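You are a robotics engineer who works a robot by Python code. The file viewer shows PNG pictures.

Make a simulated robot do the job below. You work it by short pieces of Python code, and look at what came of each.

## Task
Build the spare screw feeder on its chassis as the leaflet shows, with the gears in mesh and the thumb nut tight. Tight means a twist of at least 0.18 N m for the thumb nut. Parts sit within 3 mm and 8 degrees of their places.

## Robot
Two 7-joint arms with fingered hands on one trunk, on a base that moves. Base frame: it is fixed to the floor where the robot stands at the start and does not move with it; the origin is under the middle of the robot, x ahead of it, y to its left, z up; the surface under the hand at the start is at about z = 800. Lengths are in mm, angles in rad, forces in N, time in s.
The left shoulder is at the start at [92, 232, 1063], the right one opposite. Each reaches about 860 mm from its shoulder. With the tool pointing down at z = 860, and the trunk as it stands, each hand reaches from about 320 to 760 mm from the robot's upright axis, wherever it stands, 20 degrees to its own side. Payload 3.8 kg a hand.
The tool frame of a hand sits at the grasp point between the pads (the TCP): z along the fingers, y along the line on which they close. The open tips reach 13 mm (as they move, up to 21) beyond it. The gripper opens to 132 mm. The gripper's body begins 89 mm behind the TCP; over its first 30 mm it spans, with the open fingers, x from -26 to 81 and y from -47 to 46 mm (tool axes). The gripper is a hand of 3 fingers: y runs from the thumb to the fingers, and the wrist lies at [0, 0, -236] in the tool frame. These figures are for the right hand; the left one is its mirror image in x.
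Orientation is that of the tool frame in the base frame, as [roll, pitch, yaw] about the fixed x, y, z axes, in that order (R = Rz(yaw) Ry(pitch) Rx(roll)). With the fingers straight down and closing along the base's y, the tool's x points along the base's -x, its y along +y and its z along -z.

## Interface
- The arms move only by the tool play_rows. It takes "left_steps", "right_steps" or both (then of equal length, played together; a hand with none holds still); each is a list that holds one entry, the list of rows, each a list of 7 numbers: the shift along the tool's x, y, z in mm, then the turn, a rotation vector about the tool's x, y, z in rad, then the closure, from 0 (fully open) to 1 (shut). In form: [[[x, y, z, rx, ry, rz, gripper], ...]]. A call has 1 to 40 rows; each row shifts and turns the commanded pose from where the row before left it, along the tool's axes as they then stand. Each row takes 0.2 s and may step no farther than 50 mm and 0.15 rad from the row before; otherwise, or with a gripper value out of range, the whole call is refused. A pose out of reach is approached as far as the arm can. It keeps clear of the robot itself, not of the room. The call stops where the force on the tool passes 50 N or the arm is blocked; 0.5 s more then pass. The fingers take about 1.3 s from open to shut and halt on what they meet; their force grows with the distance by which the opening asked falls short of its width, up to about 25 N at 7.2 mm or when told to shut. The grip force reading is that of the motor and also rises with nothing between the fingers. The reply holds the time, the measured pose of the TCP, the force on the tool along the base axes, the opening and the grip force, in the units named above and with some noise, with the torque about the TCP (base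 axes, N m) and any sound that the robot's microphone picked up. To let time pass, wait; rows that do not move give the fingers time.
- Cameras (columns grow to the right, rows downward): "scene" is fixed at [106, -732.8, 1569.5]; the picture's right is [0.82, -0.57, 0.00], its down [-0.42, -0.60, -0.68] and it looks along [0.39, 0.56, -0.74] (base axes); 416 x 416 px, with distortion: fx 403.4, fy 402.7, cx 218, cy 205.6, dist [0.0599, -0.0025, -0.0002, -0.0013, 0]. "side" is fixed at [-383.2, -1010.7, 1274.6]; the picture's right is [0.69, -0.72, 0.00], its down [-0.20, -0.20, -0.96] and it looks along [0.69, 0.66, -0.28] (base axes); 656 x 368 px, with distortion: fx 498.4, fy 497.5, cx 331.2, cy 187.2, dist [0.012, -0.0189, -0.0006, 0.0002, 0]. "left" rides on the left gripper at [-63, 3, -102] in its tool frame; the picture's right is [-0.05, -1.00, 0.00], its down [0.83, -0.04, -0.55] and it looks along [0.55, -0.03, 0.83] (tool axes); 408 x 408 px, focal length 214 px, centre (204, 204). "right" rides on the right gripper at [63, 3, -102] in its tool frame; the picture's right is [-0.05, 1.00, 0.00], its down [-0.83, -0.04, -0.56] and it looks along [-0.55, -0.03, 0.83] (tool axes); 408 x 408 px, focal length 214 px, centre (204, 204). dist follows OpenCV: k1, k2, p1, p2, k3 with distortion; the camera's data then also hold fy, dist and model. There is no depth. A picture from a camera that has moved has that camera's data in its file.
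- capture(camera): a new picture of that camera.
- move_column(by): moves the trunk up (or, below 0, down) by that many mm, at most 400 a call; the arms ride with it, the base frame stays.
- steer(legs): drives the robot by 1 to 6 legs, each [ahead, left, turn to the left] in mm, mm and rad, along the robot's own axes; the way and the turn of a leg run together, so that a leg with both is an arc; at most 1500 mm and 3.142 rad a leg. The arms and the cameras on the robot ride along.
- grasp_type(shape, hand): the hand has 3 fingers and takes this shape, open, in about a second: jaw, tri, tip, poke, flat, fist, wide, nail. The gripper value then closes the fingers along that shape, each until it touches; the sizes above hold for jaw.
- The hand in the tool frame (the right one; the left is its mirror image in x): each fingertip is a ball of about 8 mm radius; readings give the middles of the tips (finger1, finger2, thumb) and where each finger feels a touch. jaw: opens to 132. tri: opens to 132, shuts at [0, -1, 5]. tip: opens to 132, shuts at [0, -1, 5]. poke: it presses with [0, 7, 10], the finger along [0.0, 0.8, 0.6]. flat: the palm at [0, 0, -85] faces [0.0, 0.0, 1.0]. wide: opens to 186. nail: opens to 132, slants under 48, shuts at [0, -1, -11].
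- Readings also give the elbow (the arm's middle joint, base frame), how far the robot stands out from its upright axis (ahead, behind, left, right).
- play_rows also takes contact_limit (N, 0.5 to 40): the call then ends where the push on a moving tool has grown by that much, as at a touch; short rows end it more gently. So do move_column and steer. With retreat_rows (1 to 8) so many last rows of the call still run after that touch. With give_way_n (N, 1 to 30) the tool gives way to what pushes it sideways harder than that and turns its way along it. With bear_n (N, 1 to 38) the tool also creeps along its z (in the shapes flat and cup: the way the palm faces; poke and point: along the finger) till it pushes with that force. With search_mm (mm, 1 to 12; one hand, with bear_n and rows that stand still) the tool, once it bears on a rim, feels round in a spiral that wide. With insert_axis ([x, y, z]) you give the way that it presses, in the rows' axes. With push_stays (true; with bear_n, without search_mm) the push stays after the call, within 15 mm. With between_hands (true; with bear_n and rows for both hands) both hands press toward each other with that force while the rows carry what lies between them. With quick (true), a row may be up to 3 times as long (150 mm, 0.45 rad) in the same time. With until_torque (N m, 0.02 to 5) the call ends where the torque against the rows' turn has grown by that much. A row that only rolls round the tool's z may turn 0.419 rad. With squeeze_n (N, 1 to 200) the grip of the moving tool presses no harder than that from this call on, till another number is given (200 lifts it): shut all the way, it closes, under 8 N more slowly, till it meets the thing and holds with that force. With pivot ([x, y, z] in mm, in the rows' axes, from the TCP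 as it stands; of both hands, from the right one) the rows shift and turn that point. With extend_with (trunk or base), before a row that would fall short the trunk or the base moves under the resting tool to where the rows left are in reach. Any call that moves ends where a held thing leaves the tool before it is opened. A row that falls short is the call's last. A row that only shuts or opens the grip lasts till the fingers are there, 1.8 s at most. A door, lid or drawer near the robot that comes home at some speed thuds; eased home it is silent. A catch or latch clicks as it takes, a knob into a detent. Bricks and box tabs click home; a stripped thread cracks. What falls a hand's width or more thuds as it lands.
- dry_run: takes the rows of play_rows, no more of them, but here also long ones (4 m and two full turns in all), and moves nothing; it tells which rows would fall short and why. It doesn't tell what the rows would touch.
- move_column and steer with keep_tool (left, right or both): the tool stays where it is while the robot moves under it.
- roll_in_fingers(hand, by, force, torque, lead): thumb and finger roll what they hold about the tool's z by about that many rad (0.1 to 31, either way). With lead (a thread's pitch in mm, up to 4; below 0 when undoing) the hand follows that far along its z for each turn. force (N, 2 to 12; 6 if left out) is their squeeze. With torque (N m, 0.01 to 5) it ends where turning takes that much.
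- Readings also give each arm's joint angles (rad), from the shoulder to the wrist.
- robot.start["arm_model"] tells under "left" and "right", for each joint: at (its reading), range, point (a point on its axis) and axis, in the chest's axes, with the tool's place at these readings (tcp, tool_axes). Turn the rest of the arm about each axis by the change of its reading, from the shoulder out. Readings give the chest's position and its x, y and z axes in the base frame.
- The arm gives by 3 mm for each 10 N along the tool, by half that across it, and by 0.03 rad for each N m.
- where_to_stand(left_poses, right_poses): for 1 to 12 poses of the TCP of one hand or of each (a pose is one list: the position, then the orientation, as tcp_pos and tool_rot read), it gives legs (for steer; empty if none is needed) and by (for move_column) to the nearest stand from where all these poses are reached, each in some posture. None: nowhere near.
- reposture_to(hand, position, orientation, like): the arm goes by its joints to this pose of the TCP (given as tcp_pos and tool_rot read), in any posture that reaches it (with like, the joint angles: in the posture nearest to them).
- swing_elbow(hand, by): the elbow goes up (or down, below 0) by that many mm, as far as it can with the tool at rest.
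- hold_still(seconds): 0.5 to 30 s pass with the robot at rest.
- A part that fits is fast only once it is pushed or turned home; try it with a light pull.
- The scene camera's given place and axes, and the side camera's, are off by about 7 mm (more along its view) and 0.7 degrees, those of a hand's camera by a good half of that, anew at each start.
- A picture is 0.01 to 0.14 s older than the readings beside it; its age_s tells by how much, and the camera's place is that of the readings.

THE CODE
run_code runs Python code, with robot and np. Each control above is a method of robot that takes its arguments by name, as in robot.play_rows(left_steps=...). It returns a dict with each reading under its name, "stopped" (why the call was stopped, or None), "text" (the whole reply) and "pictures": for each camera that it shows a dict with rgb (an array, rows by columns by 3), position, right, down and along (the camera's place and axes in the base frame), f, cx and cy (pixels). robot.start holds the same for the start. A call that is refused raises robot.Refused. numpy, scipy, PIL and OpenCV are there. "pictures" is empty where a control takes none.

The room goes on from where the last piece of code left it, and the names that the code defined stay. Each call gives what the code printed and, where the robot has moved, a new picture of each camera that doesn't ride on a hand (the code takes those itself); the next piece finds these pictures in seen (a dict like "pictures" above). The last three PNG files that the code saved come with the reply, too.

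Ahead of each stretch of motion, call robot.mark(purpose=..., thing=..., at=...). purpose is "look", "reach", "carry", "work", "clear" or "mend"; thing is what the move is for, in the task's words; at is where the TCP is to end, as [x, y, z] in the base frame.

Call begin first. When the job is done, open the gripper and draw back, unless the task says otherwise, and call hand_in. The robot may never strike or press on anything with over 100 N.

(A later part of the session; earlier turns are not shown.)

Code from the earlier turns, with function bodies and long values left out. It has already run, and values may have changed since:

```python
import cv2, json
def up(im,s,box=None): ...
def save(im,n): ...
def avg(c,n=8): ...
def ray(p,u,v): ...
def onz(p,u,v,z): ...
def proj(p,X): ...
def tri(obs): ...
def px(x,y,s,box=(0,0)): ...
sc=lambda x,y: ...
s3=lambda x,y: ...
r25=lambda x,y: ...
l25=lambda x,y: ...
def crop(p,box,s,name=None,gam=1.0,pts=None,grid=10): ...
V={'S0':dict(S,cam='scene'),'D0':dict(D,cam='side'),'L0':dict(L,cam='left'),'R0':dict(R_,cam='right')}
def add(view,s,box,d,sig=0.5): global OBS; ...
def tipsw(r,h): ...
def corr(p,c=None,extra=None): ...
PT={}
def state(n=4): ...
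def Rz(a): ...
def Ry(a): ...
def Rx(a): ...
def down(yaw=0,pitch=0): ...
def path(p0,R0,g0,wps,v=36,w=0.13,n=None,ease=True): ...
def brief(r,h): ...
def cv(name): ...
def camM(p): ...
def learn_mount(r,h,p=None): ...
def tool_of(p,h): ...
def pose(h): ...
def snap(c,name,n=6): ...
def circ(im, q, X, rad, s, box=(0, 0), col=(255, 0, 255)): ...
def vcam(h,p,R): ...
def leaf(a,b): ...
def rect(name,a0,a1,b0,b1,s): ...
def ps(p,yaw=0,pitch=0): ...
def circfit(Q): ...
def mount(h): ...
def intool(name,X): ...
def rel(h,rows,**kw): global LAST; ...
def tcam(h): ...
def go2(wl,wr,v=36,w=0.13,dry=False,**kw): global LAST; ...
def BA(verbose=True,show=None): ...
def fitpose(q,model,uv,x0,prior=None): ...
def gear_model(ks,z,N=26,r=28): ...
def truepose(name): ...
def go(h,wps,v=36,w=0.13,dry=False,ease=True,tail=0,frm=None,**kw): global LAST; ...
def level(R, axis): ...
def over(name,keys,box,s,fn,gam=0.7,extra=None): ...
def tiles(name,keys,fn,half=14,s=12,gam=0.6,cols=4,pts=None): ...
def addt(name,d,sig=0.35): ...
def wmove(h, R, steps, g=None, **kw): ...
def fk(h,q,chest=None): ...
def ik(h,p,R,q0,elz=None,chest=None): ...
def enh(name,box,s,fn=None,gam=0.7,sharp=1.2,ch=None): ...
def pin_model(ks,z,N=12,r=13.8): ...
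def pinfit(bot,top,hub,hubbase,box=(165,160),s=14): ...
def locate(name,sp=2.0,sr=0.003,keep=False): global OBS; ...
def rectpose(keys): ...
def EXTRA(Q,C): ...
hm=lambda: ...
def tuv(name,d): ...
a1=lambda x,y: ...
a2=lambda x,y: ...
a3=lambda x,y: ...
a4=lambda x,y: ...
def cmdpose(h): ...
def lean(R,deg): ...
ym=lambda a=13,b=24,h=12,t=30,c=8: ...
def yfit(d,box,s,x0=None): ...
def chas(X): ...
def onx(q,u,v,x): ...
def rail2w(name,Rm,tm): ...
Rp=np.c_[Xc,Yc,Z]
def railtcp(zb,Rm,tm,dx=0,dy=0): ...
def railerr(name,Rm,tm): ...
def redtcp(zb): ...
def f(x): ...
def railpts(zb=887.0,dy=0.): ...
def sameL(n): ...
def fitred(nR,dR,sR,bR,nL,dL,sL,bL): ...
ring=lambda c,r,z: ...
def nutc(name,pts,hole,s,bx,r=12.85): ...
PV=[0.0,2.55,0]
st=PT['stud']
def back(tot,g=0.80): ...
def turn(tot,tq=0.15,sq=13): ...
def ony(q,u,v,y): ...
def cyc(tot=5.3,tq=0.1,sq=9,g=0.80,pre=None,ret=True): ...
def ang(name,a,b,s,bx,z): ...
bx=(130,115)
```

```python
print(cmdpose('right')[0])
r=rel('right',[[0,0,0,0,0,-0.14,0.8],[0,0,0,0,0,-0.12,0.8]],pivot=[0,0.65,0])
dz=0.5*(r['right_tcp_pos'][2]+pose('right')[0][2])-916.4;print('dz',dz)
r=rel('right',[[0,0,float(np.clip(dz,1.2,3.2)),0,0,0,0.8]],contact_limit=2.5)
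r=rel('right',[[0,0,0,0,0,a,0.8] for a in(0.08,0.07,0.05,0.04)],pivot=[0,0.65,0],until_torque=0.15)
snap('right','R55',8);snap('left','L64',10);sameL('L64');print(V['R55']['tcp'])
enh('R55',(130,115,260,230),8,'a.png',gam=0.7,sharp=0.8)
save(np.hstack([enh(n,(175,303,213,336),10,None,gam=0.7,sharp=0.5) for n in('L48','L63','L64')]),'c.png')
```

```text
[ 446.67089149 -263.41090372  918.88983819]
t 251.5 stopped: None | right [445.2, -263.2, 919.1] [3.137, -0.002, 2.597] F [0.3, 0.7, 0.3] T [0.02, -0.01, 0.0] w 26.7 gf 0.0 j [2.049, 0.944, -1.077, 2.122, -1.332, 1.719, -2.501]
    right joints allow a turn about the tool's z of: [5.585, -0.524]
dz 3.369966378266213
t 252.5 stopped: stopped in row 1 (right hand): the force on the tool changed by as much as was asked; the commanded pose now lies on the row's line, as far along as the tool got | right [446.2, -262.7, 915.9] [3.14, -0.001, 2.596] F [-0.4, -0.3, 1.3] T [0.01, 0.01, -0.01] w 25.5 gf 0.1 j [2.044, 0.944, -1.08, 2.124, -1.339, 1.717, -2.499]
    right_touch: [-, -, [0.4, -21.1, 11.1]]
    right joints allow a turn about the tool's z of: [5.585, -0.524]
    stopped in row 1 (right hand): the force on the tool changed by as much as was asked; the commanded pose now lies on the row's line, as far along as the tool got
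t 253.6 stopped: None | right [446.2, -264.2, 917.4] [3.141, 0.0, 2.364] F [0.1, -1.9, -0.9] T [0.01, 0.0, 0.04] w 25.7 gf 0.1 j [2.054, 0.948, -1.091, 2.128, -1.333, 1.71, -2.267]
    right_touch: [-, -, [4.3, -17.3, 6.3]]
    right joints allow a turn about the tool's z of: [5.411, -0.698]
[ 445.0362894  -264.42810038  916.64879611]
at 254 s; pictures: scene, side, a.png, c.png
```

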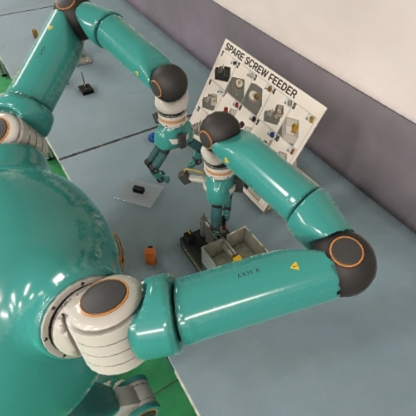

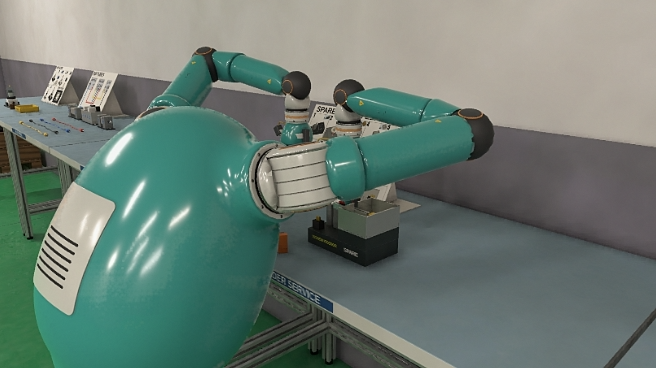

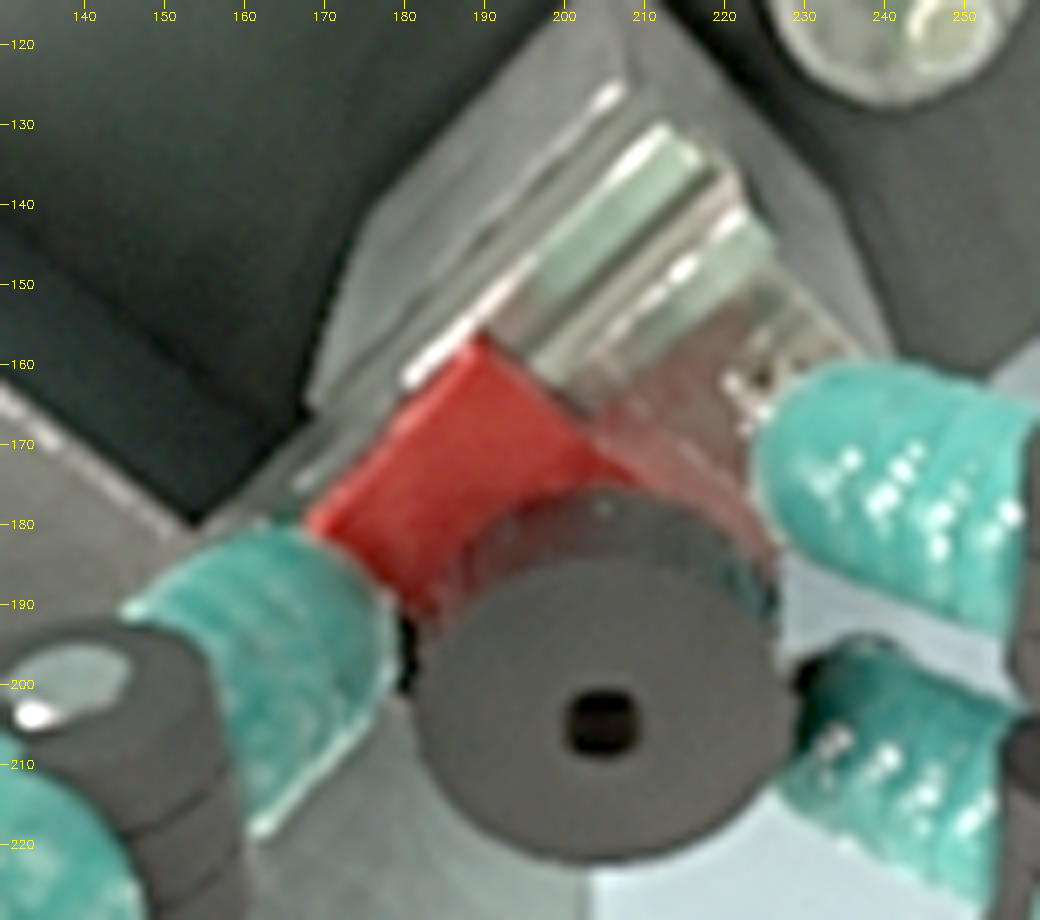

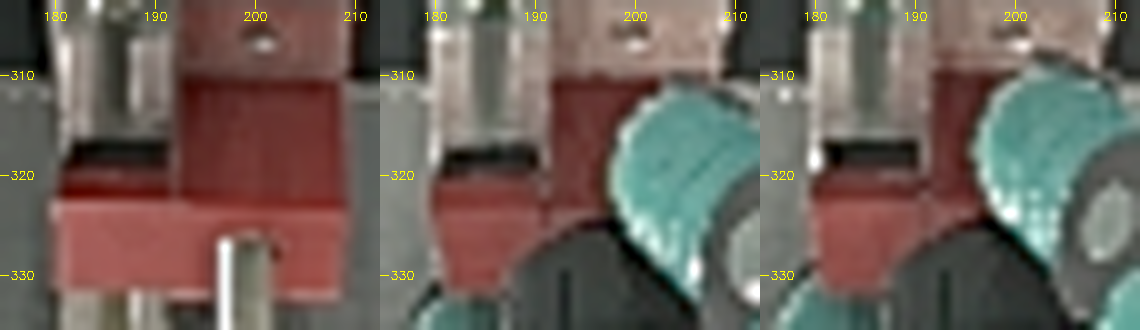

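```python
print('R55 rail',ang('R55',(410,380),(660,130),8,bx,902.5)[0],ang('R55',(535,378),(740,215),8,bx,902.5)[0],'block',ang('R55',(315,405),(618,88),8,bx,887.5)[0],'nose end',ang('R55',(310,528),(484,342),8,bx,909.5),'side',ang('R55',(484,340),(635,478),8,bx,909.5)[0],ang('R55',(310,528),(410,625),8,bx,909.5)[0])
def redo(th,name,c=None):
    o=np.r_[st[:2] if c is None else c,909.5];R=Rp@Rz(th)
    return [o+R@np.array(p) for p in[(-9.85,-20.6,0),(9.85,-20.6,0),(-9.85,-8.5,0),(-9.85,9.9,0),(9.85,-8.5,0)]]
tiles('R55',['post','blk2','blk3','blk','cF','cH','H4','H1','cE','sock2','sock4','spin'],'b.png',half=10,s=14,gam=0.6)
```

```text
R55 rail 0.2 -5.0 block 0.7 nose end (np.float64(2.4), np.float64(19.4), array([ 425.7, -272.1,  909.5]), array([ 425.8, -252.6,  909.5])) side 0.3 -5.3
at 254 s; pictures: b.png
```

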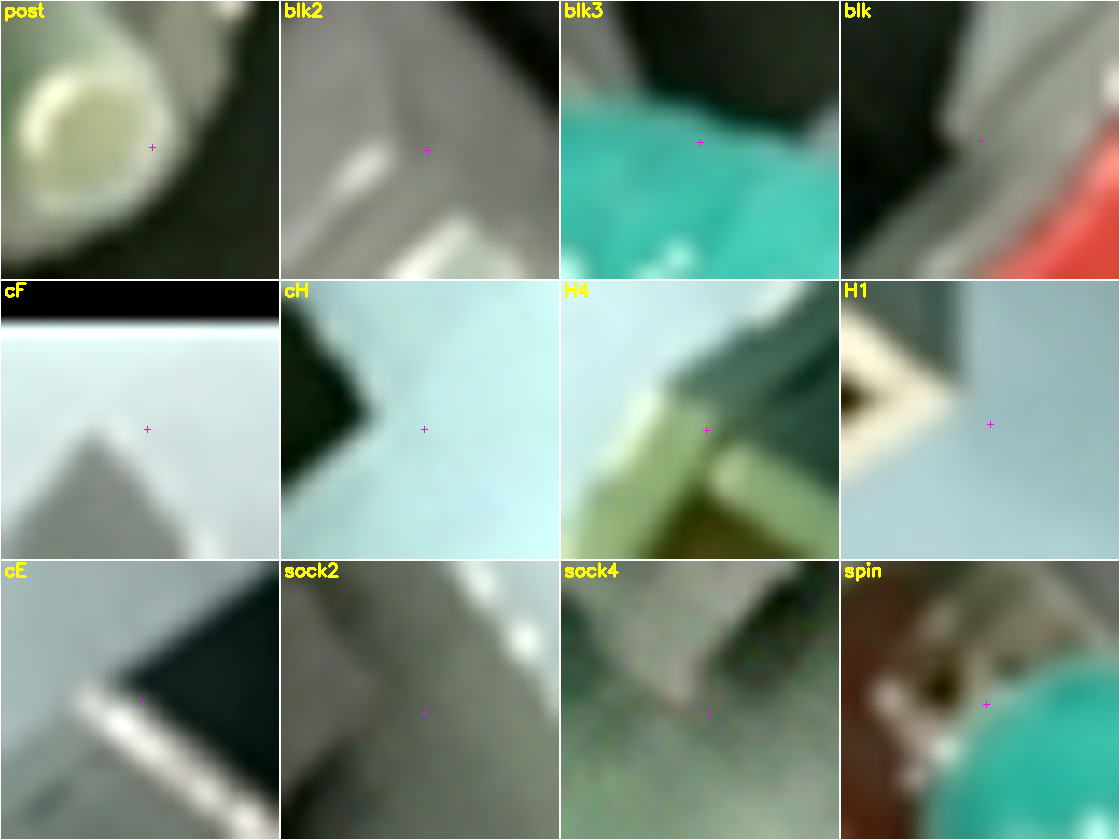

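```python
robot.mark(purpose='work',thing='thumb nut',at=[446.5,-264.5,925.5])
zc_=cmdpose('right')[0][2];print(zc_)
up_=925.6-zc_
r=rel('right',[[0,-0.8,-3,0,0,-0.12,0.8],[0,-1.0,-(up_-3),0,0,-0.08,0.8],[0,0,0,0,0,0,1]],pivot=[0,0.65,0],squeeze_n=22)
snap('right','R56',6);print(V['R56']['tcp'],r['right_fingertips'])
tc=r.get('right_touch')
if abs(0.5*(r['right_tcp_pos'][2]+V['R56']['tcp'][2])-925.7)<1.1:
    y0=r['right_tool_rot'][2]
    r=rel('right',[[0,0,0,0,0,a,1] for a in [0.15,0.25,0.3,0.3,0.25,0.2,0.15,0.15,0.12,0.12,0.1]],pivot=PV,until_torque=0.17)
    print('turned',(y0-r['right_tool_rot'][2])%(2*np.pi))
snap('right','R57',8);snap('left','L65',10);sameL('L65');print(V['R57']['tcp'])
enh('R57',(130,115,280,240),7,'a.png',gam=0.7,sharp=0.8)
save(np.hstack([enh(n,(140,225,240,385),5,None,gam=0.7,sharp=0.5) for n in('L48','L65')]),'c.png')
```

```text
917.01832855772
t 255.3 stopped: None | right [446.1, -265.7, 925.5] [-3.141, -0.001, 2.561] F [-1.1, -0.3, -0.2] T [0.0, -0.02, -0.01] w 17.2 gf 22.1 j [2.051, 0.944, -1.059, 2.122, -1.319, 1.737, -2.463]
    right_touch: [[7.2, 12.2, 5.6], [-7.6, 13.2, 5.4], [-1.0, -10.0, 3.6]]
    right joints allow a turn about the tool's z of: [5.585, -0.524]
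[ 444.37111626 -264.05830627  925.49550395] [[12.6, 16.0, 5.2], [-11.8, 17.4, 4.9], [-0.3, -17.0, 4.0]]
t 259.1 stopped: stopped in row 11 (right hand): the torque grew by the amount asked; the commanded pose is now the measured one | right [447.8, -260.2, 923.3] [3.138, -0.01, 0.536] F [0.5, 0.5, 0.3] T [-0.04, -0.01, 0.12] w 16.8 gf 22.0 j [2.185, 0.981, -1.236, 2.119, -1.285, 1.6, -0.466]
    right_touch: [[6.9, 11.9, 5.0], [-8.3, 13.3, 4.9], [-1.2, -10.2, 2.8]]
    right joints allow a turn about the tool's z of: [3.84, -2.618]
    stopped in row 11 (right hand): the torque grew by the amount asked; the commanded pose is now the measured one
turned 2.025
[ 447.57663514 -259.70683742  926.0322685 ]
at 259 s; pictures: scene, side, a.png, c.png
```

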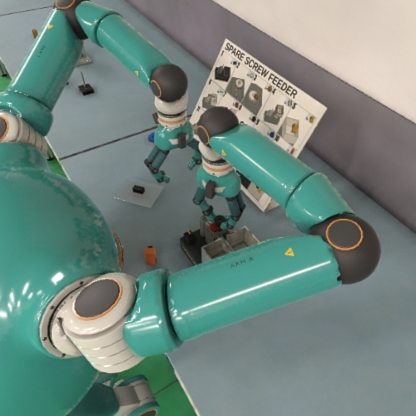

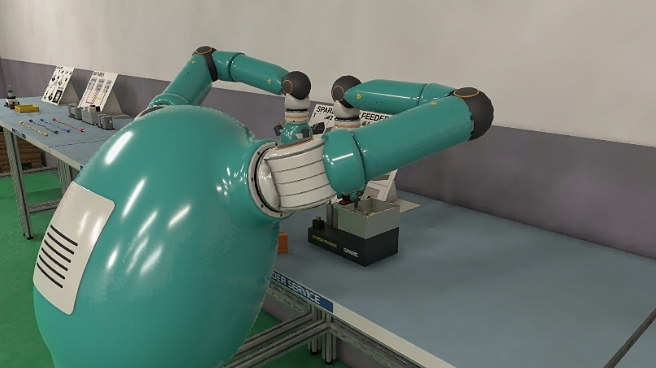

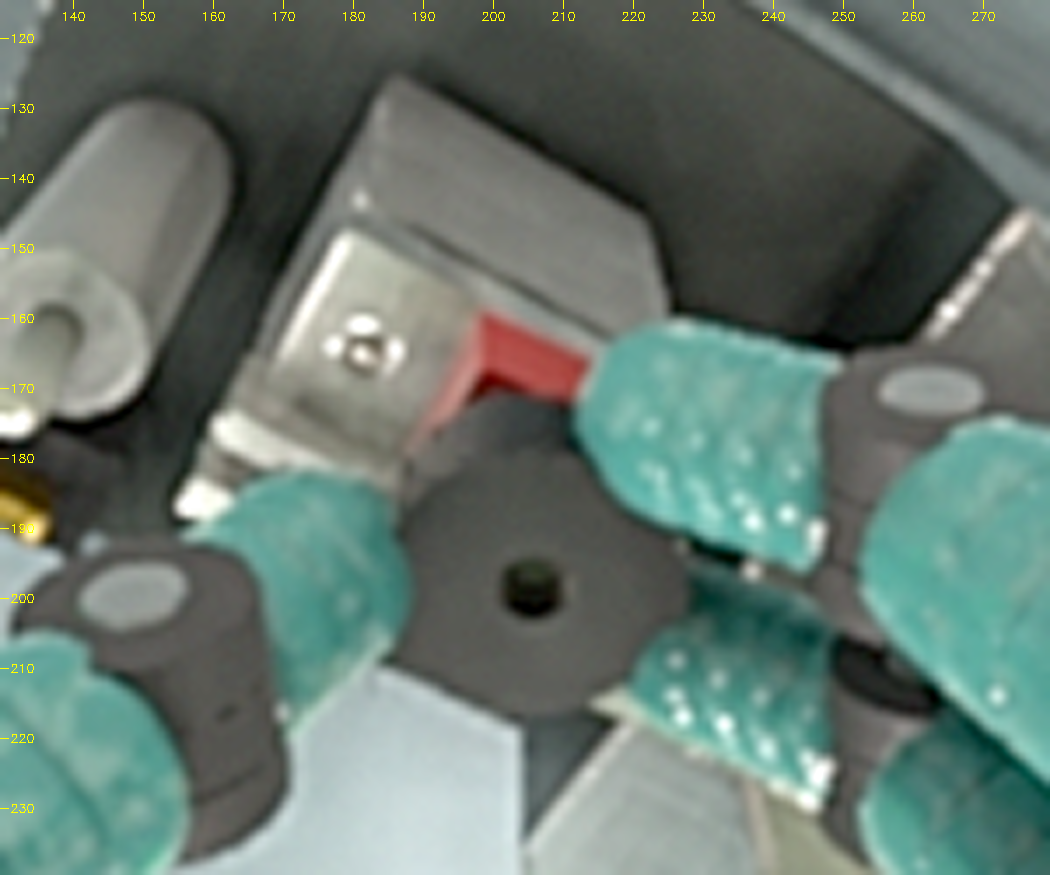

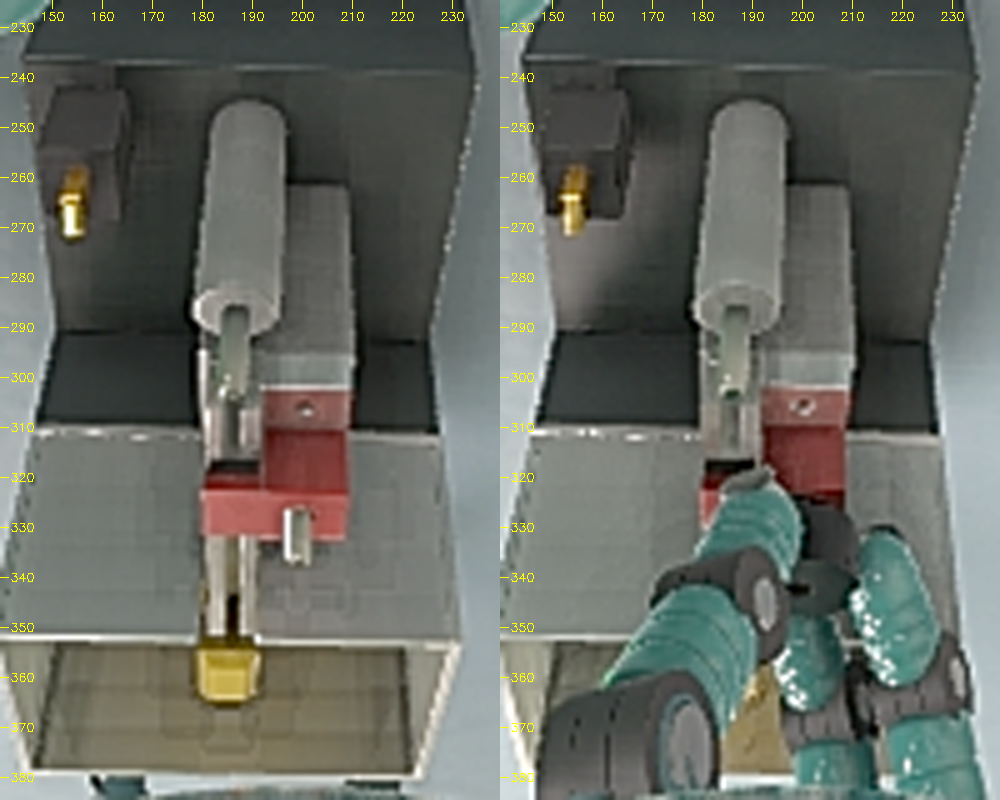

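```python
def shift(a,b,box=(140,222,240,300)):
    g=lambda p:cv2.cvtColor(p['rgb'],cv2.COLOR_RGB2GRAY)[box[1]:box[3],box[0]:box[2]].astype(np.float32)
    A,B=g(a),g(b);W=np.eye(2,3,dtype=np.float32)
    _,W=cv2.findTransformECC(A,B,W,cv2.MOTION_EUCLIDEAN);return W
tot=0
for i in range(4):
    r=rel('right',[[0,0,0,0,0,0.12,1],[0,0,0,0,0,0.12,1],[0,0,0,0,0,0.08,1]],pivot=PV,until_torque=0.25);tot+=0.32
    p=snap('left','tmp',3);W=shift(V['L65'],p);print('   step',round(tot,2),'Tz',r['right_ft_torque'][2],'chassis shift',W[:,2].round(2),round(float(np.degrees(W[1,0])),2))
    if r['stopped'] or r['right_ft_torque'][2]>=0.26 or np.abs(W[:,2]).max()>1.5: break
snap('right','R58',8);snap('left','L66',10);sameL('L66');print(V['R58']['tcp'])
enh('R58',(130,115,280,240),7,'a.png',gam=0.7,sharp=0.8)
save(np.hstack([enh(n,(140,225,240,385),5,None,gam=0.7,sharp=0.5) for n in('L65','L66')]),'c.png')
```

```text
t 260.0 stopped: None | right [449.2, -259.7, 925.5] [3.14, -0.006, 0.21] F [3.0, -1.3, 0.0] T [0.01, -0.03, 0.24] w 16.8 gf 22.1 j [2.203, 0.981, -1.257, 2.112, -1.276, 1.59, -0.148]
    right_touch: [[6.6, 11.6, 4.8], [-9.4, 12.7, 5.4], [-0.2, -9.9, 3.3]]
    right joints allow a turn about the tool's z of: [3.491, -2.793]
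   step 0.32 Tz 0.24 chassis shift [-0.26  0.05] -0.01
t 260.9 stopped: None | right [449.8, -259.5, 924.5] [-3.141, -0.008, -0.104] F [2.9, -2.0, 0.2] T [-0.05, 0.03, 0.29] w 16.9 gf 22.3 j [2.238, 0.991, -1.299, 2.11, -1.262, 1.562, 0.154]
    right_touch: [[6.5, 12.2, 4.2], [-9.4, 12.7, 5.6], [0.7, -10.7, 2.4]]
    right joints allow a turn about the tool's z of: [2.967, -3.142]
   step 0.64 Tz 0.29 chassis shift [-0.19  0.09] -0.02
[ 450.05946738 -260.72321566  924.73607077]
at 261 s; pictures: scene, side, a.png, c.png
```

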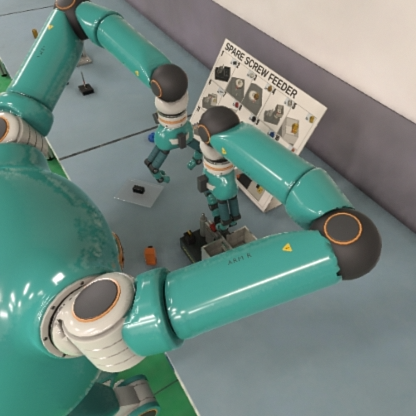

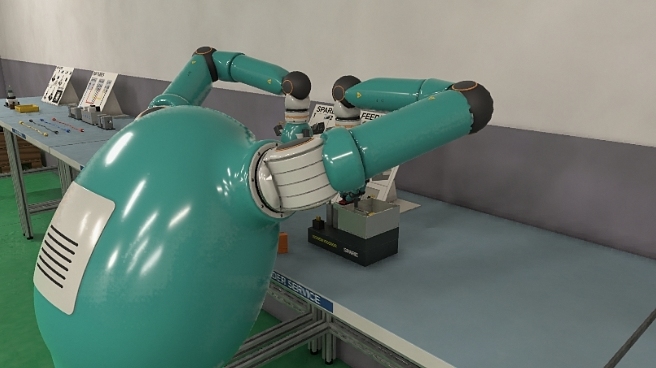

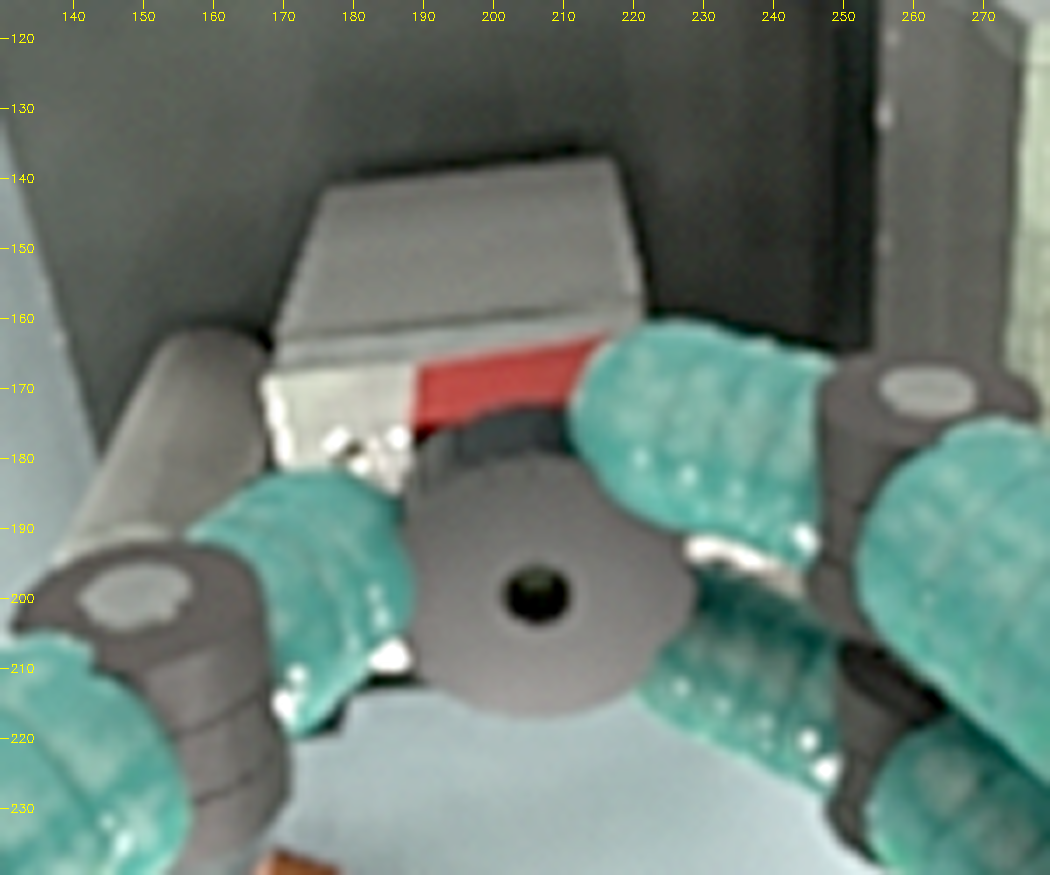

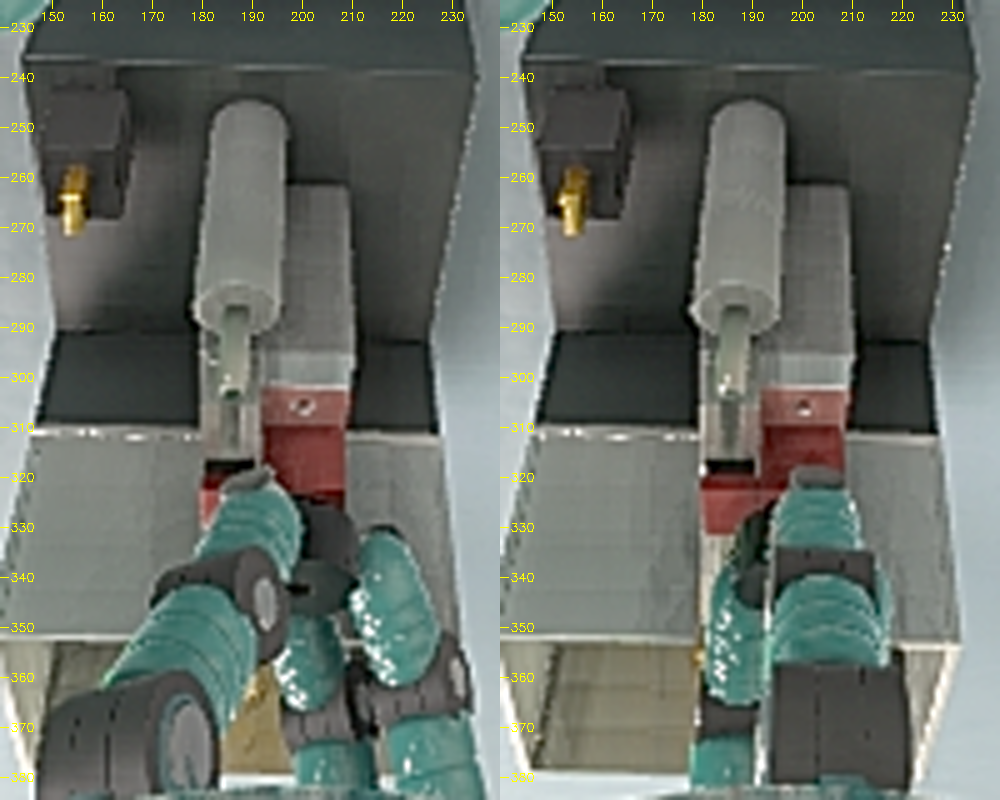

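```python
Wb=np.array([538,229,810.]);T=[]
for n in V:
    if n=='tmp':continue
    q=cv(n);d=Wb-q['position']
    if d@q['along']<=0: continue
    u,v=proj(q,Wb)[0];H,W_=V[n]['rgb'].shape[:2]
    if 8<u<W_-8 and 8<v<H-8:
        px_=V[n]['rgb'][int(v)-3:int(v)+4,int(u)-3:int(u)+4].reshape(-1,3).mean(0)
        if px_[2]>1.5*px_[0] and px_[2]>1.25*px_[1]: print(n,round(u),round(v),round(np.linalg.norm(d)),px_.round());T.append(n)
def ortho(n,c,z,half=30,s=8):
    xs=np.linspace(c[0]+half,c[0]-half,2*half*s);ys=np.linspace(c[1]+half,c[1]-half,2*half*s)
    X,Y=np.meshgrid(xs,ys,indexing='ij')
    uv=proj(cv(n),np.c_[X.ravel(),Y.ravel(),np.full(X.size,z)]).reshape(*X.shape,2).astype(np.float32)
    im=cv2.remap(V[n]['rgb'],uv[...,0],uv[...,1],cv2.INTER_LANCZOS4);im=(255*(im/255.)**0.7).astype(np.uint8)
    cv2.putText(im,n,(4,18),0,0.6,(255,255,0),2);return im
T=sorted(T,key=lambda n:np.linalg.norm(Wb-cv(n)['position']))[:6]
ims=[ortho(n,Wb,808,30,6) for n in T]
while len(ims)<6: ims.append(np.zeros_like(ims[0]))
save(np.vstack([np.hstack(ims[:3]),np.hstack(ims[3:])]),'a.png')
```

```text
D0 252 190 1610 [41. 57. 79.]
D1 252 190 1610 [42. 57. 79.]
L6 25 167 229 [ 52.  80. 127.]
D2 252 190 1610 [42. 58. 80.]
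R3 196 361 697 [ 73.  88. 120.]
R15 184 367 686 [ 59.  79. 111.]
S3 152 135 1299 [ 67.  97. 127.]
S4 152 135 1299 [ 66.  95. 126.]
at 261 s; pictures: a.png
```

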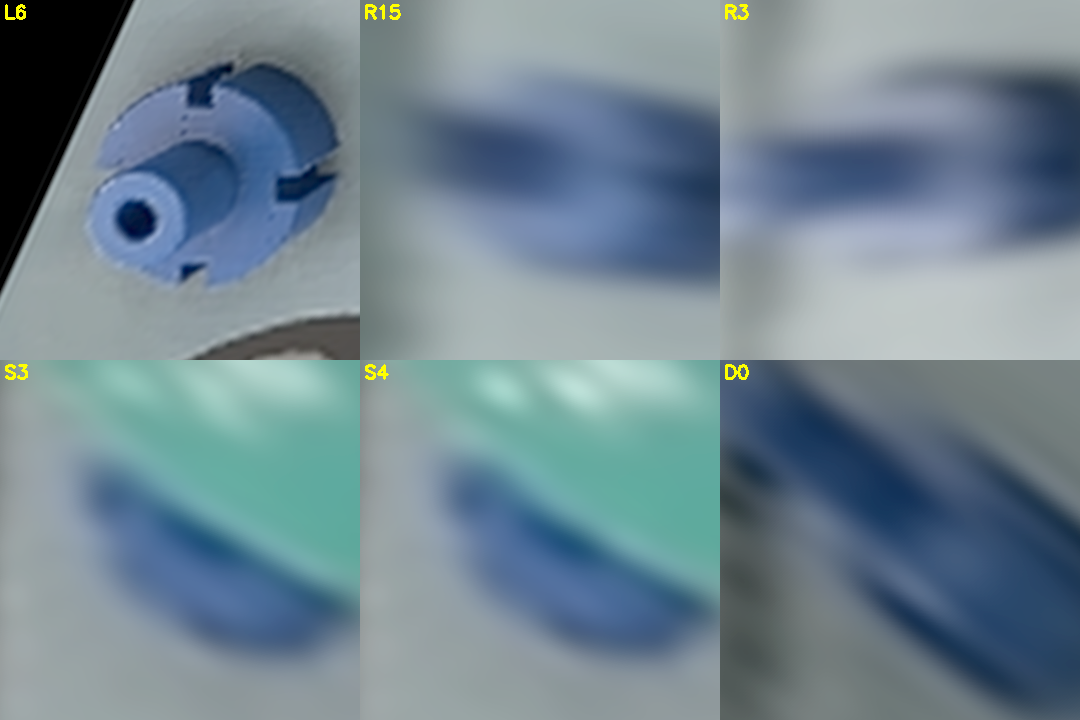

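```python
robot.mark(purpose='clear',thing='thumb nut',at=[490,-545,975])
r=rel('right',[[0,0,0,0,0,0,0.79]])
pr,Rr_=pose('right');pl,Rl=pose('left')
Rw_=down(88);wc=np.array([537.3,226.3,834.])-Rw_@np.array([0,1.8,0])
wl=[(np.array([505,110,905.]),Rw_,0.78),(wc+[0,-6,28],Rw_,0.79),(wc,Rw_,0.79)]
wr=[(pr+[0,0,22],down(174),0.79),(pr+[3,-25,50],down(174),0.79),(np.array([490,-545,975.]),down(170),0.79)]
go2(wl,wr,dry=True)
robot.mark(purpose='reach',thing='blue wheel',at=wc.tolist())
r=go2(wl,wr,v=36)
print(r['left_fingertips'])
snap('left','L67',10);print(V['L67']['tcp'])
enh('L67',(150,125,260,235),9,'a.png',gam=0.7,sharp=0.6)
snap('scene','S5',10);u,v=proj(cv('S5'),st)[0].astype(int);enh('S5',(u-45,v-40,u+65,v+70),8,'b.png',sharp=0.6)
```

```text
t 262.0 stopped: None | right [447.4, -259.8, 926.0] [-3.139, -0.006, -0.109] F [0.3, 0.5, 0.1] T [-0.01, 0.02, 0.0] w 25.1 gf 0.0 j [2.238, 0.993, -1.297, 2.115, -1.26, 1.559, 0.162]
    right_mean force: [1.98, -1.12, 0.46]
    right joints allow a turn about the tool's z of: [2.967, -3.142]
11 every row is in reach
left fingertips at the last pose, as now bent (base frame): [[504.0, 239.0, 842.0], [504.0, 215.0, 842.0], [575.0, 224.0, 844.0]]
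right fingertips at the last pose, as now bent (base frame): [[499.0, -566.0, 969.0], [475.0, -565.0, 968.0], [494.0, -525.0, 970.0]]
t 264.6 stopped: None | left [539.1, 226.4, 834.4] [3.14, -0.002, -1.604] F [0.0, -0.3, 0.1] T [0.01, -0.03, 0.02] w 27.5 gf 0.0 j [2.061, 1.745, -1.716, 1.794, -1.356, 1.318, 0.415]
    left joints allow a turn about the tool's z of: [3.316, -2.618]
    right joints allow a turn about the tool's z of: [3.665, -2.269]
t 264.6 stopped: None | right [489.8, -544.4, 972.6] [-3.138, -0.006, -0.17] F [0.7, 0.0, -0.2] T [-0.02, 0.0, 0.01] w 27.3 gf 0.1 j [2.005, 1.756, -1.15, 1.997, -1.213, 1.73, -0.642]
    left joints allow a turn about the tool's z of: [3.316, -2.618]
    right joints allow a turn about the tool's z of: [3.665, -2.269]
[[-11.6, 22.1, -11.5], [12.3, 21.8, -10.4], [-0.5, -22.9, -12.4]]
[538.67451595 227.84184521 833.44483841]
at 265 s; pictures: scene, side, a.png, b.png
```

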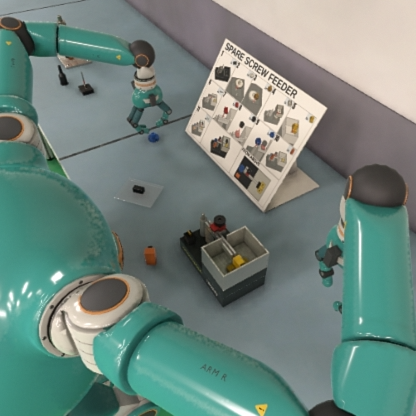

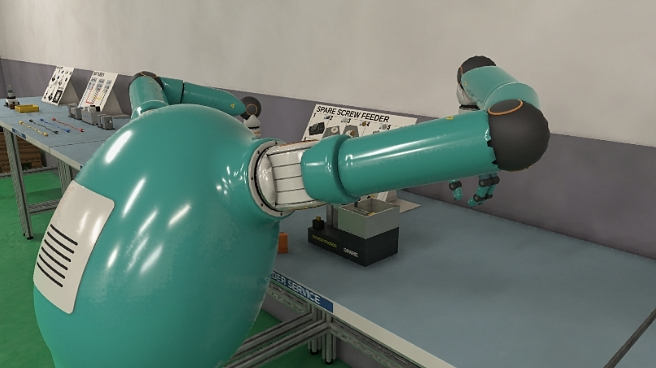

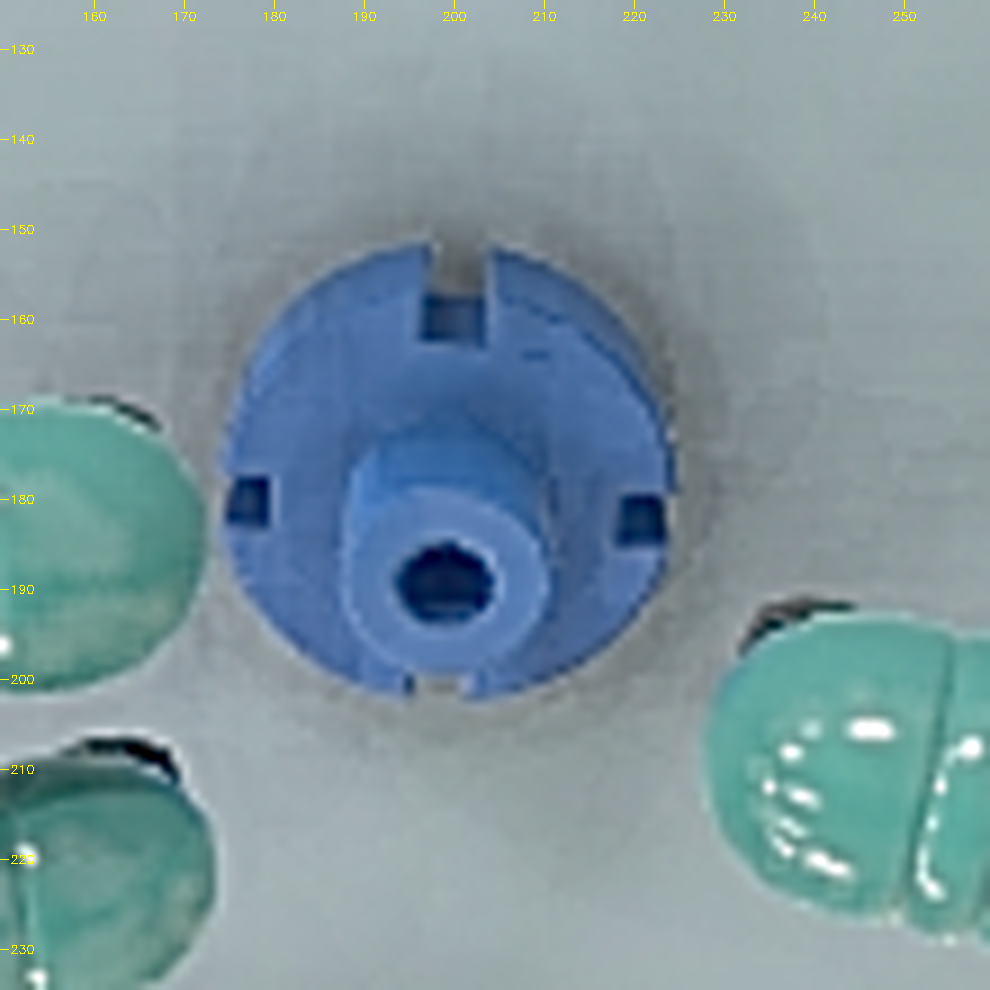

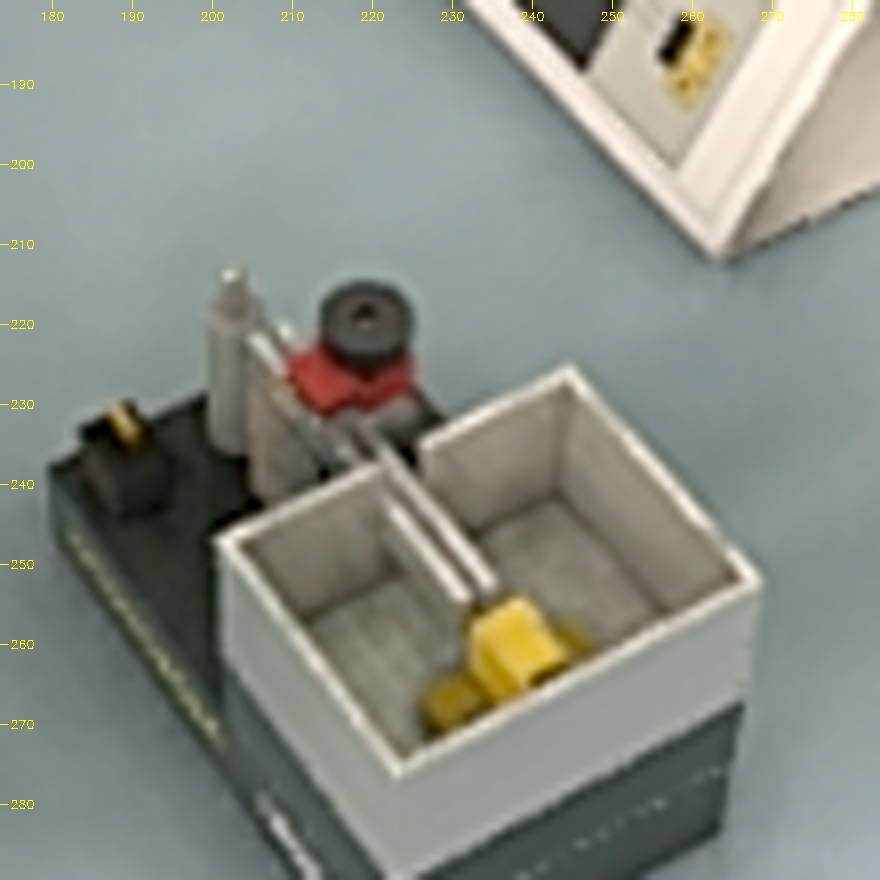

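```python
bx=(150,125);q=cv('L67')
def oi(x,y,c=Wb,half=30,s=6,z=808): return np.array([c[0]+half-y/s,c[1]+half-x/s,z])
h6=proj(cv('L6'),oi(135,220))[0]
X,res=tri([(q,*px(445,583,9,bx)),(cv('L6'),*h6)]);print('hub top',X.round(2),res)
for zt in(X[2],):
    hubr=circfit([onz(q,*px(x,y,9,bx),zt) for x,y in[(341,580),(551,580),(445,487),(445,674),(370,645),(522,645),(370,515),(522,517)]]);print(hubr)
    print('hole dia',np.linalg.norm(onz(q,*px(396,583,9,bx),zt)-onz(q,*px(494,583,9,bx),zt)))
for zd in(806,807,808,809,810):
    print(zd,circfit([onz(q,*px(x,y,9,bx),zd) for x,y in[(222,520),(668,555),(300,655),(580,668),(390,697),(500,699),(560,322),(640,405),(350,318)]]))
a=onz(q,*px(248,503,9,bx),808);b=onz(q,*px(641,521,9,bx),808);print('notch dir',np.degrees(np.arctan2(*(b-a)[1::-1])))
print('in tool',intool('L67',X).round(2))
```

```text
hub top [537.84 224.91 820.86] [array([ 0.2, -0.1]), array([0.1, 0.2])]
(array([537.76, 224.82]), np.float64(7.29), 0.06)
hole dia 6.7309510488348385
806 (array([537.75, 222.32]), np.float64(17.19), 0.17)
807 (array([537.75, 222.84]), np.float64(17.06), 0.16)
808 (array([537.76, 223.37]), np.float64(16.93), 0.16)
809 (array([537.77, 223.89]), np.float64(16.79), 0.16)
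810 (array([537.77, 224.42]), np.float64(16.66), 0.16)
notch dir -1.9481022049484797
in tool [ 2.9   0.74 12.6 ]
at 265 s; pictures: none, as the robot has not moved
```

```python
g=0.70
robot.mark(purpose='reach',thing='blue wheel',at=[538.7,224.9,797])
r=rel('left',[[1.5,-0.1,5,0,0,0,g],[1.4,-0.1,9,0,0,0,g],[0,0,9,0,0,0,g],[0,0,6,0,0,0,g],[0,0,3,0,0,0,g]])
snap('left','L68',6)
r=rel('left',[[0,0,2,0,0,0,g]]+[[0,0,0,0,0,0,g]]*3,bear_n=2.5)
if r['left_tcp_pos'][2]<799.8:
    r=rel('left',[[0,0,0,0,0,0,1]]*7,bear_n=2,squeeze_n=8)
print(r['left_fingertips'])
snap('left','L69',8);print(V['L69']['tcp'])
save(np.hstack([enh(n,(150,155,255,245),6,None,gam=0.7,sharp=0.6) for n in('L68','L69')]),'a.png')
```

```text
t 265.9 stopped: None | left [538.1, 222.3, 801.3] [3.142, -0.002, -1.604] F [-1.0, -1.1, 0.8] T [-0.02, 0.01, -0.04] w 37.5 gf 0.1 j [2.014, 1.728, -1.723, 1.808, -1.382, 1.255, 0.438]
    left joints allow a turn about the tool's z of: [3.316, -2.443]
t 266.9 stopped: None | left [538.2, 223.1, 797.2] [3.142, -0.002, -1.604] F [0.4, -0.4, 1.4] T [0.03, 0.04, -0.01] w 37.5 gf 0.0 j [2.004, 1.724, -1.726, 1.808, -1.388, 1.241, 0.438]
    left_mean force: [-0.21, 0.2, 0.18]
    left_touch: [[-12.5, 22.7, -2.0], [10.8, 22.7, -2.3], -]
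    left joints allow a turn about the tool's z of: [3.316, -2.443]
t 269.1 stopped: None | left [539.0, 223.1, 796.5] [3.142, -0.002, -1.604] F [-0.6, 0.6, 3.3] T [0.03, 0.03, -0.01] w 26.9 gf 8.2 j [2.002, 1.724, -1.726, 1.808, -1.388, 1.239, 0.44]
    left_mean force: [-0.26, 0.29, 1.48]
    left_touch: [[-9.1, 15.3, -9.2], [8.0, 16.6, -8.4], [-1.1, -17.7, -11.0]]
    left joints allow a turn about the tool's z of: [3.316, -2.443]
[[-12.2, 20.7, -10.8], [12.2, 21.8, -10.7], [-0.9, -22.3, -12.0]]
[539.44252663 222.98235182 796.28166334]
at 269 s; pictures: scene, side, a.png
```

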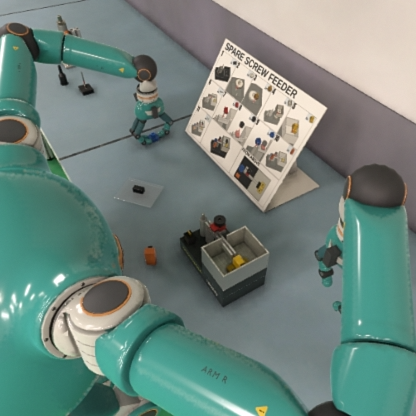

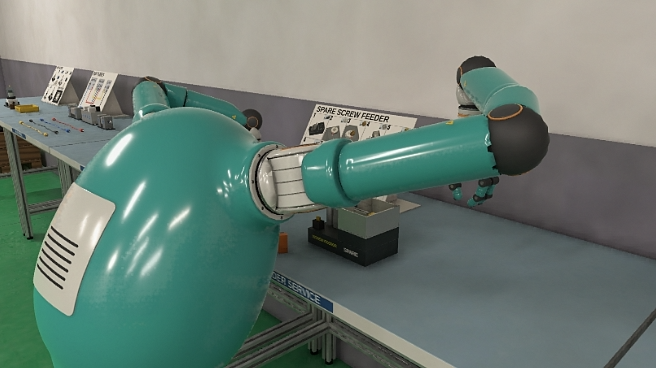

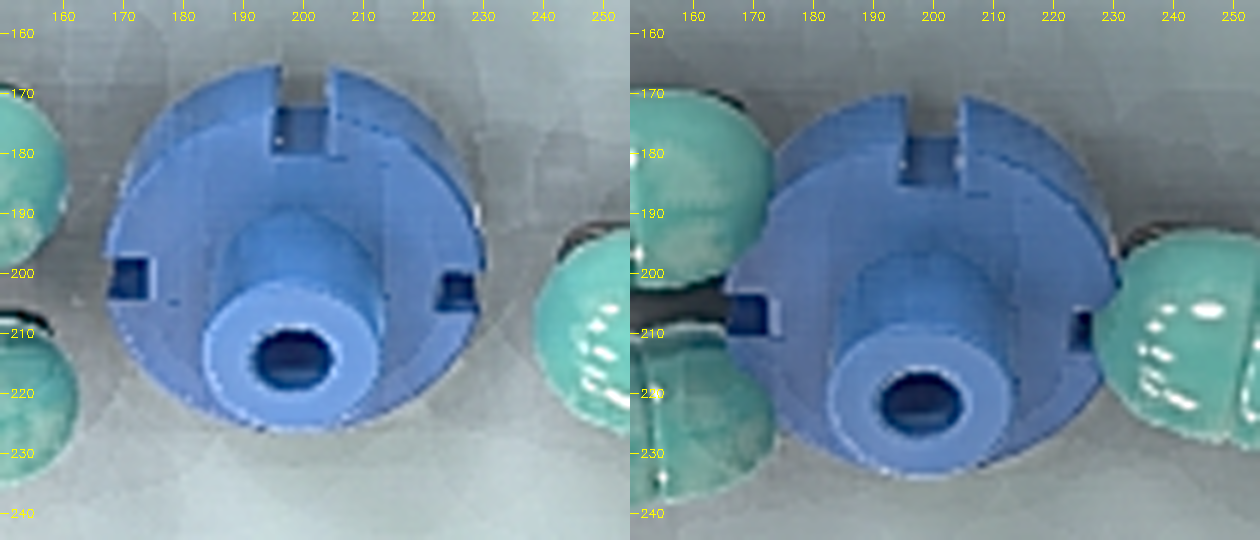

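```python
robot.mark(purpose='carry',thing='blue wheel',at=[539,223,810])
r=rel('left',[[0,0,-3,0,0,0,1],[0,0,-5,0,0,0,1],[0,0,-7,0,0,0,1]])
print(r['left_fingertips'])
snap('left','L70',10);print(V['L70']['tcp'])
save(np.hstack([enh(n,(158,162,240,242),8,None,gam=0.7,sharp=0.6) for n in('L69','L70')]),'a.png')
```

```text
t 270.1 stopped: None | left [538.1, 222.8, 811.2] [-3.137, -0.001, -1.604] F [-0.5, 0.5, -0.7] T [-0.03, -0.01, -0.01] w 26.5 gf 7.8 j [2.021, 1.737, -1.703, 1.81, -1.377, 1.279, 0.435]
    left_touch: [[-8.9, 14.6, -11.3], [7.6, 16.5, -10.2], [0.7, -15.7, -11.5]]
    left joints allow a turn about the tool's z of: [3.316, -2.443]
[[-12.2, 20.7, -10.8], [12.2, 21.8, -10.7], [-0.9, -22.3, -12.0]]
[538.28093957 222.34413209 811.38219423]
at 270 s; pictures: scene, side, a.png
```

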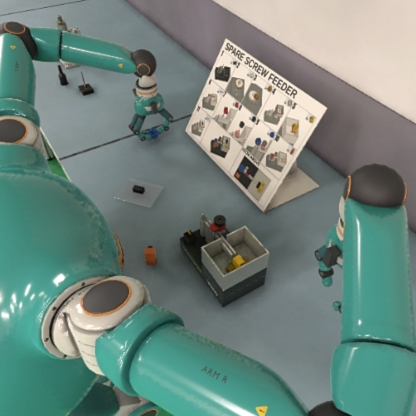

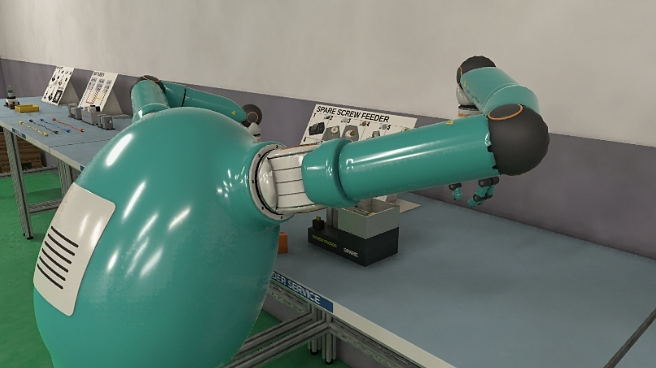

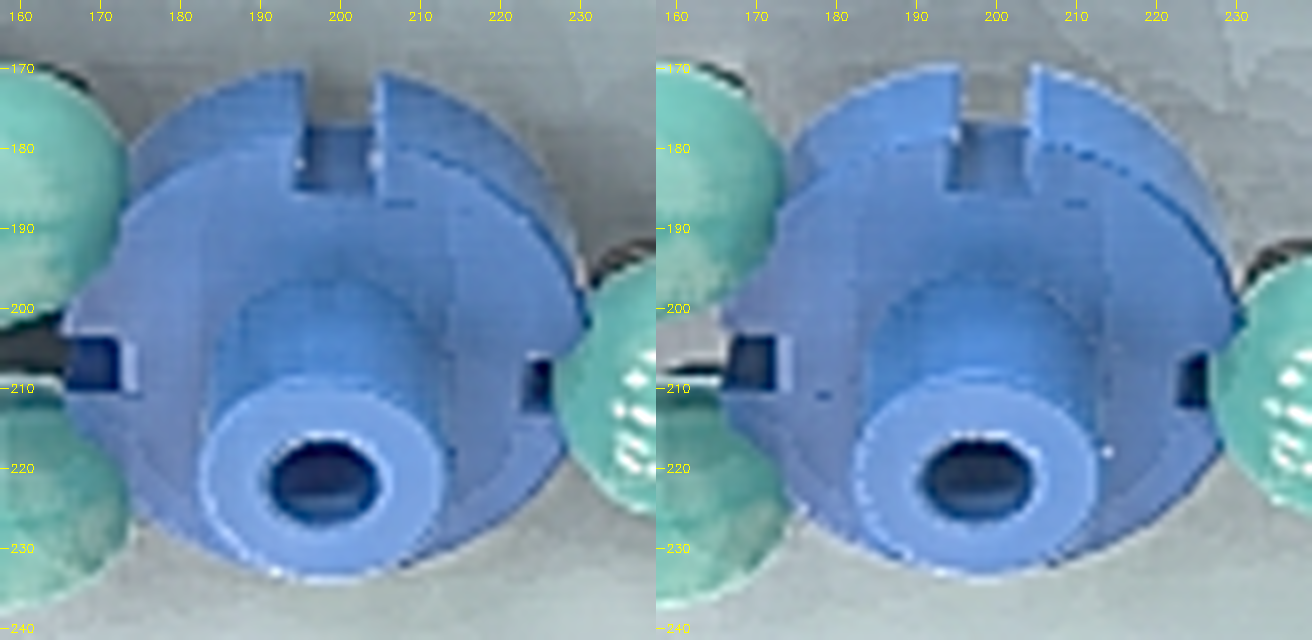

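```python
bx=(158,162);t=tcam('left')
top=onz(t,*px(978-656,481,8,bx),-24.3)
nl=onz(t,*px(753-656,364,8,bx),-14.3);nr=onz(t,*px(1197-656,381,8,bx),-14.3)
bn=onz(t,*px(998-656,124,8,bx),-3.6)
print(top.round(2),((nl+nr)/2).round(2),np.degrees(np.arctan2(*(nl-nr)[:2])),bn.round(2))
wl_=np.array([top[0],top[1],-3.6])*0.5+0.5*np.r_[((nl+nr)/2)[:2],-3.6];print(wl_)
RT=down(87.1);pT=np.r_[PT['post'][:2],918]-RT@wl_;print(pT)
p0,Rc=pose('left')
wps=[(p0+[-6,-14,45],RT,1),(np.array([490,40,920.]),RT,1),(np.array([442,-180,932.]),RT,1),(pT,RT,1)]
robot.mark(purpose='carry',thing='blue wheel',at=pT.tolist())
r=go('left',wps,v=36,tail=1)
snap('left','L71',10);print(V['L71']['tcp'])
over('L71',['post','spin','H1','H2','H3','H4','blk2','blk3','cF','cH','sock1','sock2','sock3','sock4'],(0,0,408,408),2.5,'a.png')
tiles('L71',['cF','cH','cG','cHb','H1','H2','H3','H4','sock1','sock2','key1','spin'],'b.png',half=10,s=14,gam=0.6)
enh('L71',(158,162,240,242),8,'c.png',gam=0.7,sharp=0.6)
```

```text
[ -0.64   1.13 -24.3 ] [ -1.39   1.44 -14.3 ] 0.05339254811824552 [-13.42   0.66  -3.6 ]
[-1.01417608  1.28499343 -3.6       ]
[ 436.98149819 -217.77732426  914.4       ]
t 273.6 stopped: None | left [436.9, -218.3, 912.8] [3.139, 0.004, -1.625] F [-0.6, 0.0, -0.9] T [0.05, 0.02, -0.02] w 26.9 gf 8.2 j [2.438, 0.768, -1.501, 1.979, -1.189, 1.393, 1.632]
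    left_touch: [[-9.0, 14.7, -11.3], [7.8, 15.2, -10.1], [0.4, -15.8, -12.0]]
    left joints allow a turn about the tool's z of: [4.712, -1.571]
[ 438.19967899 -216.66379467  912.97506276]
at 274 s; pictures: scene, side, a.png, b.png, c.png
```

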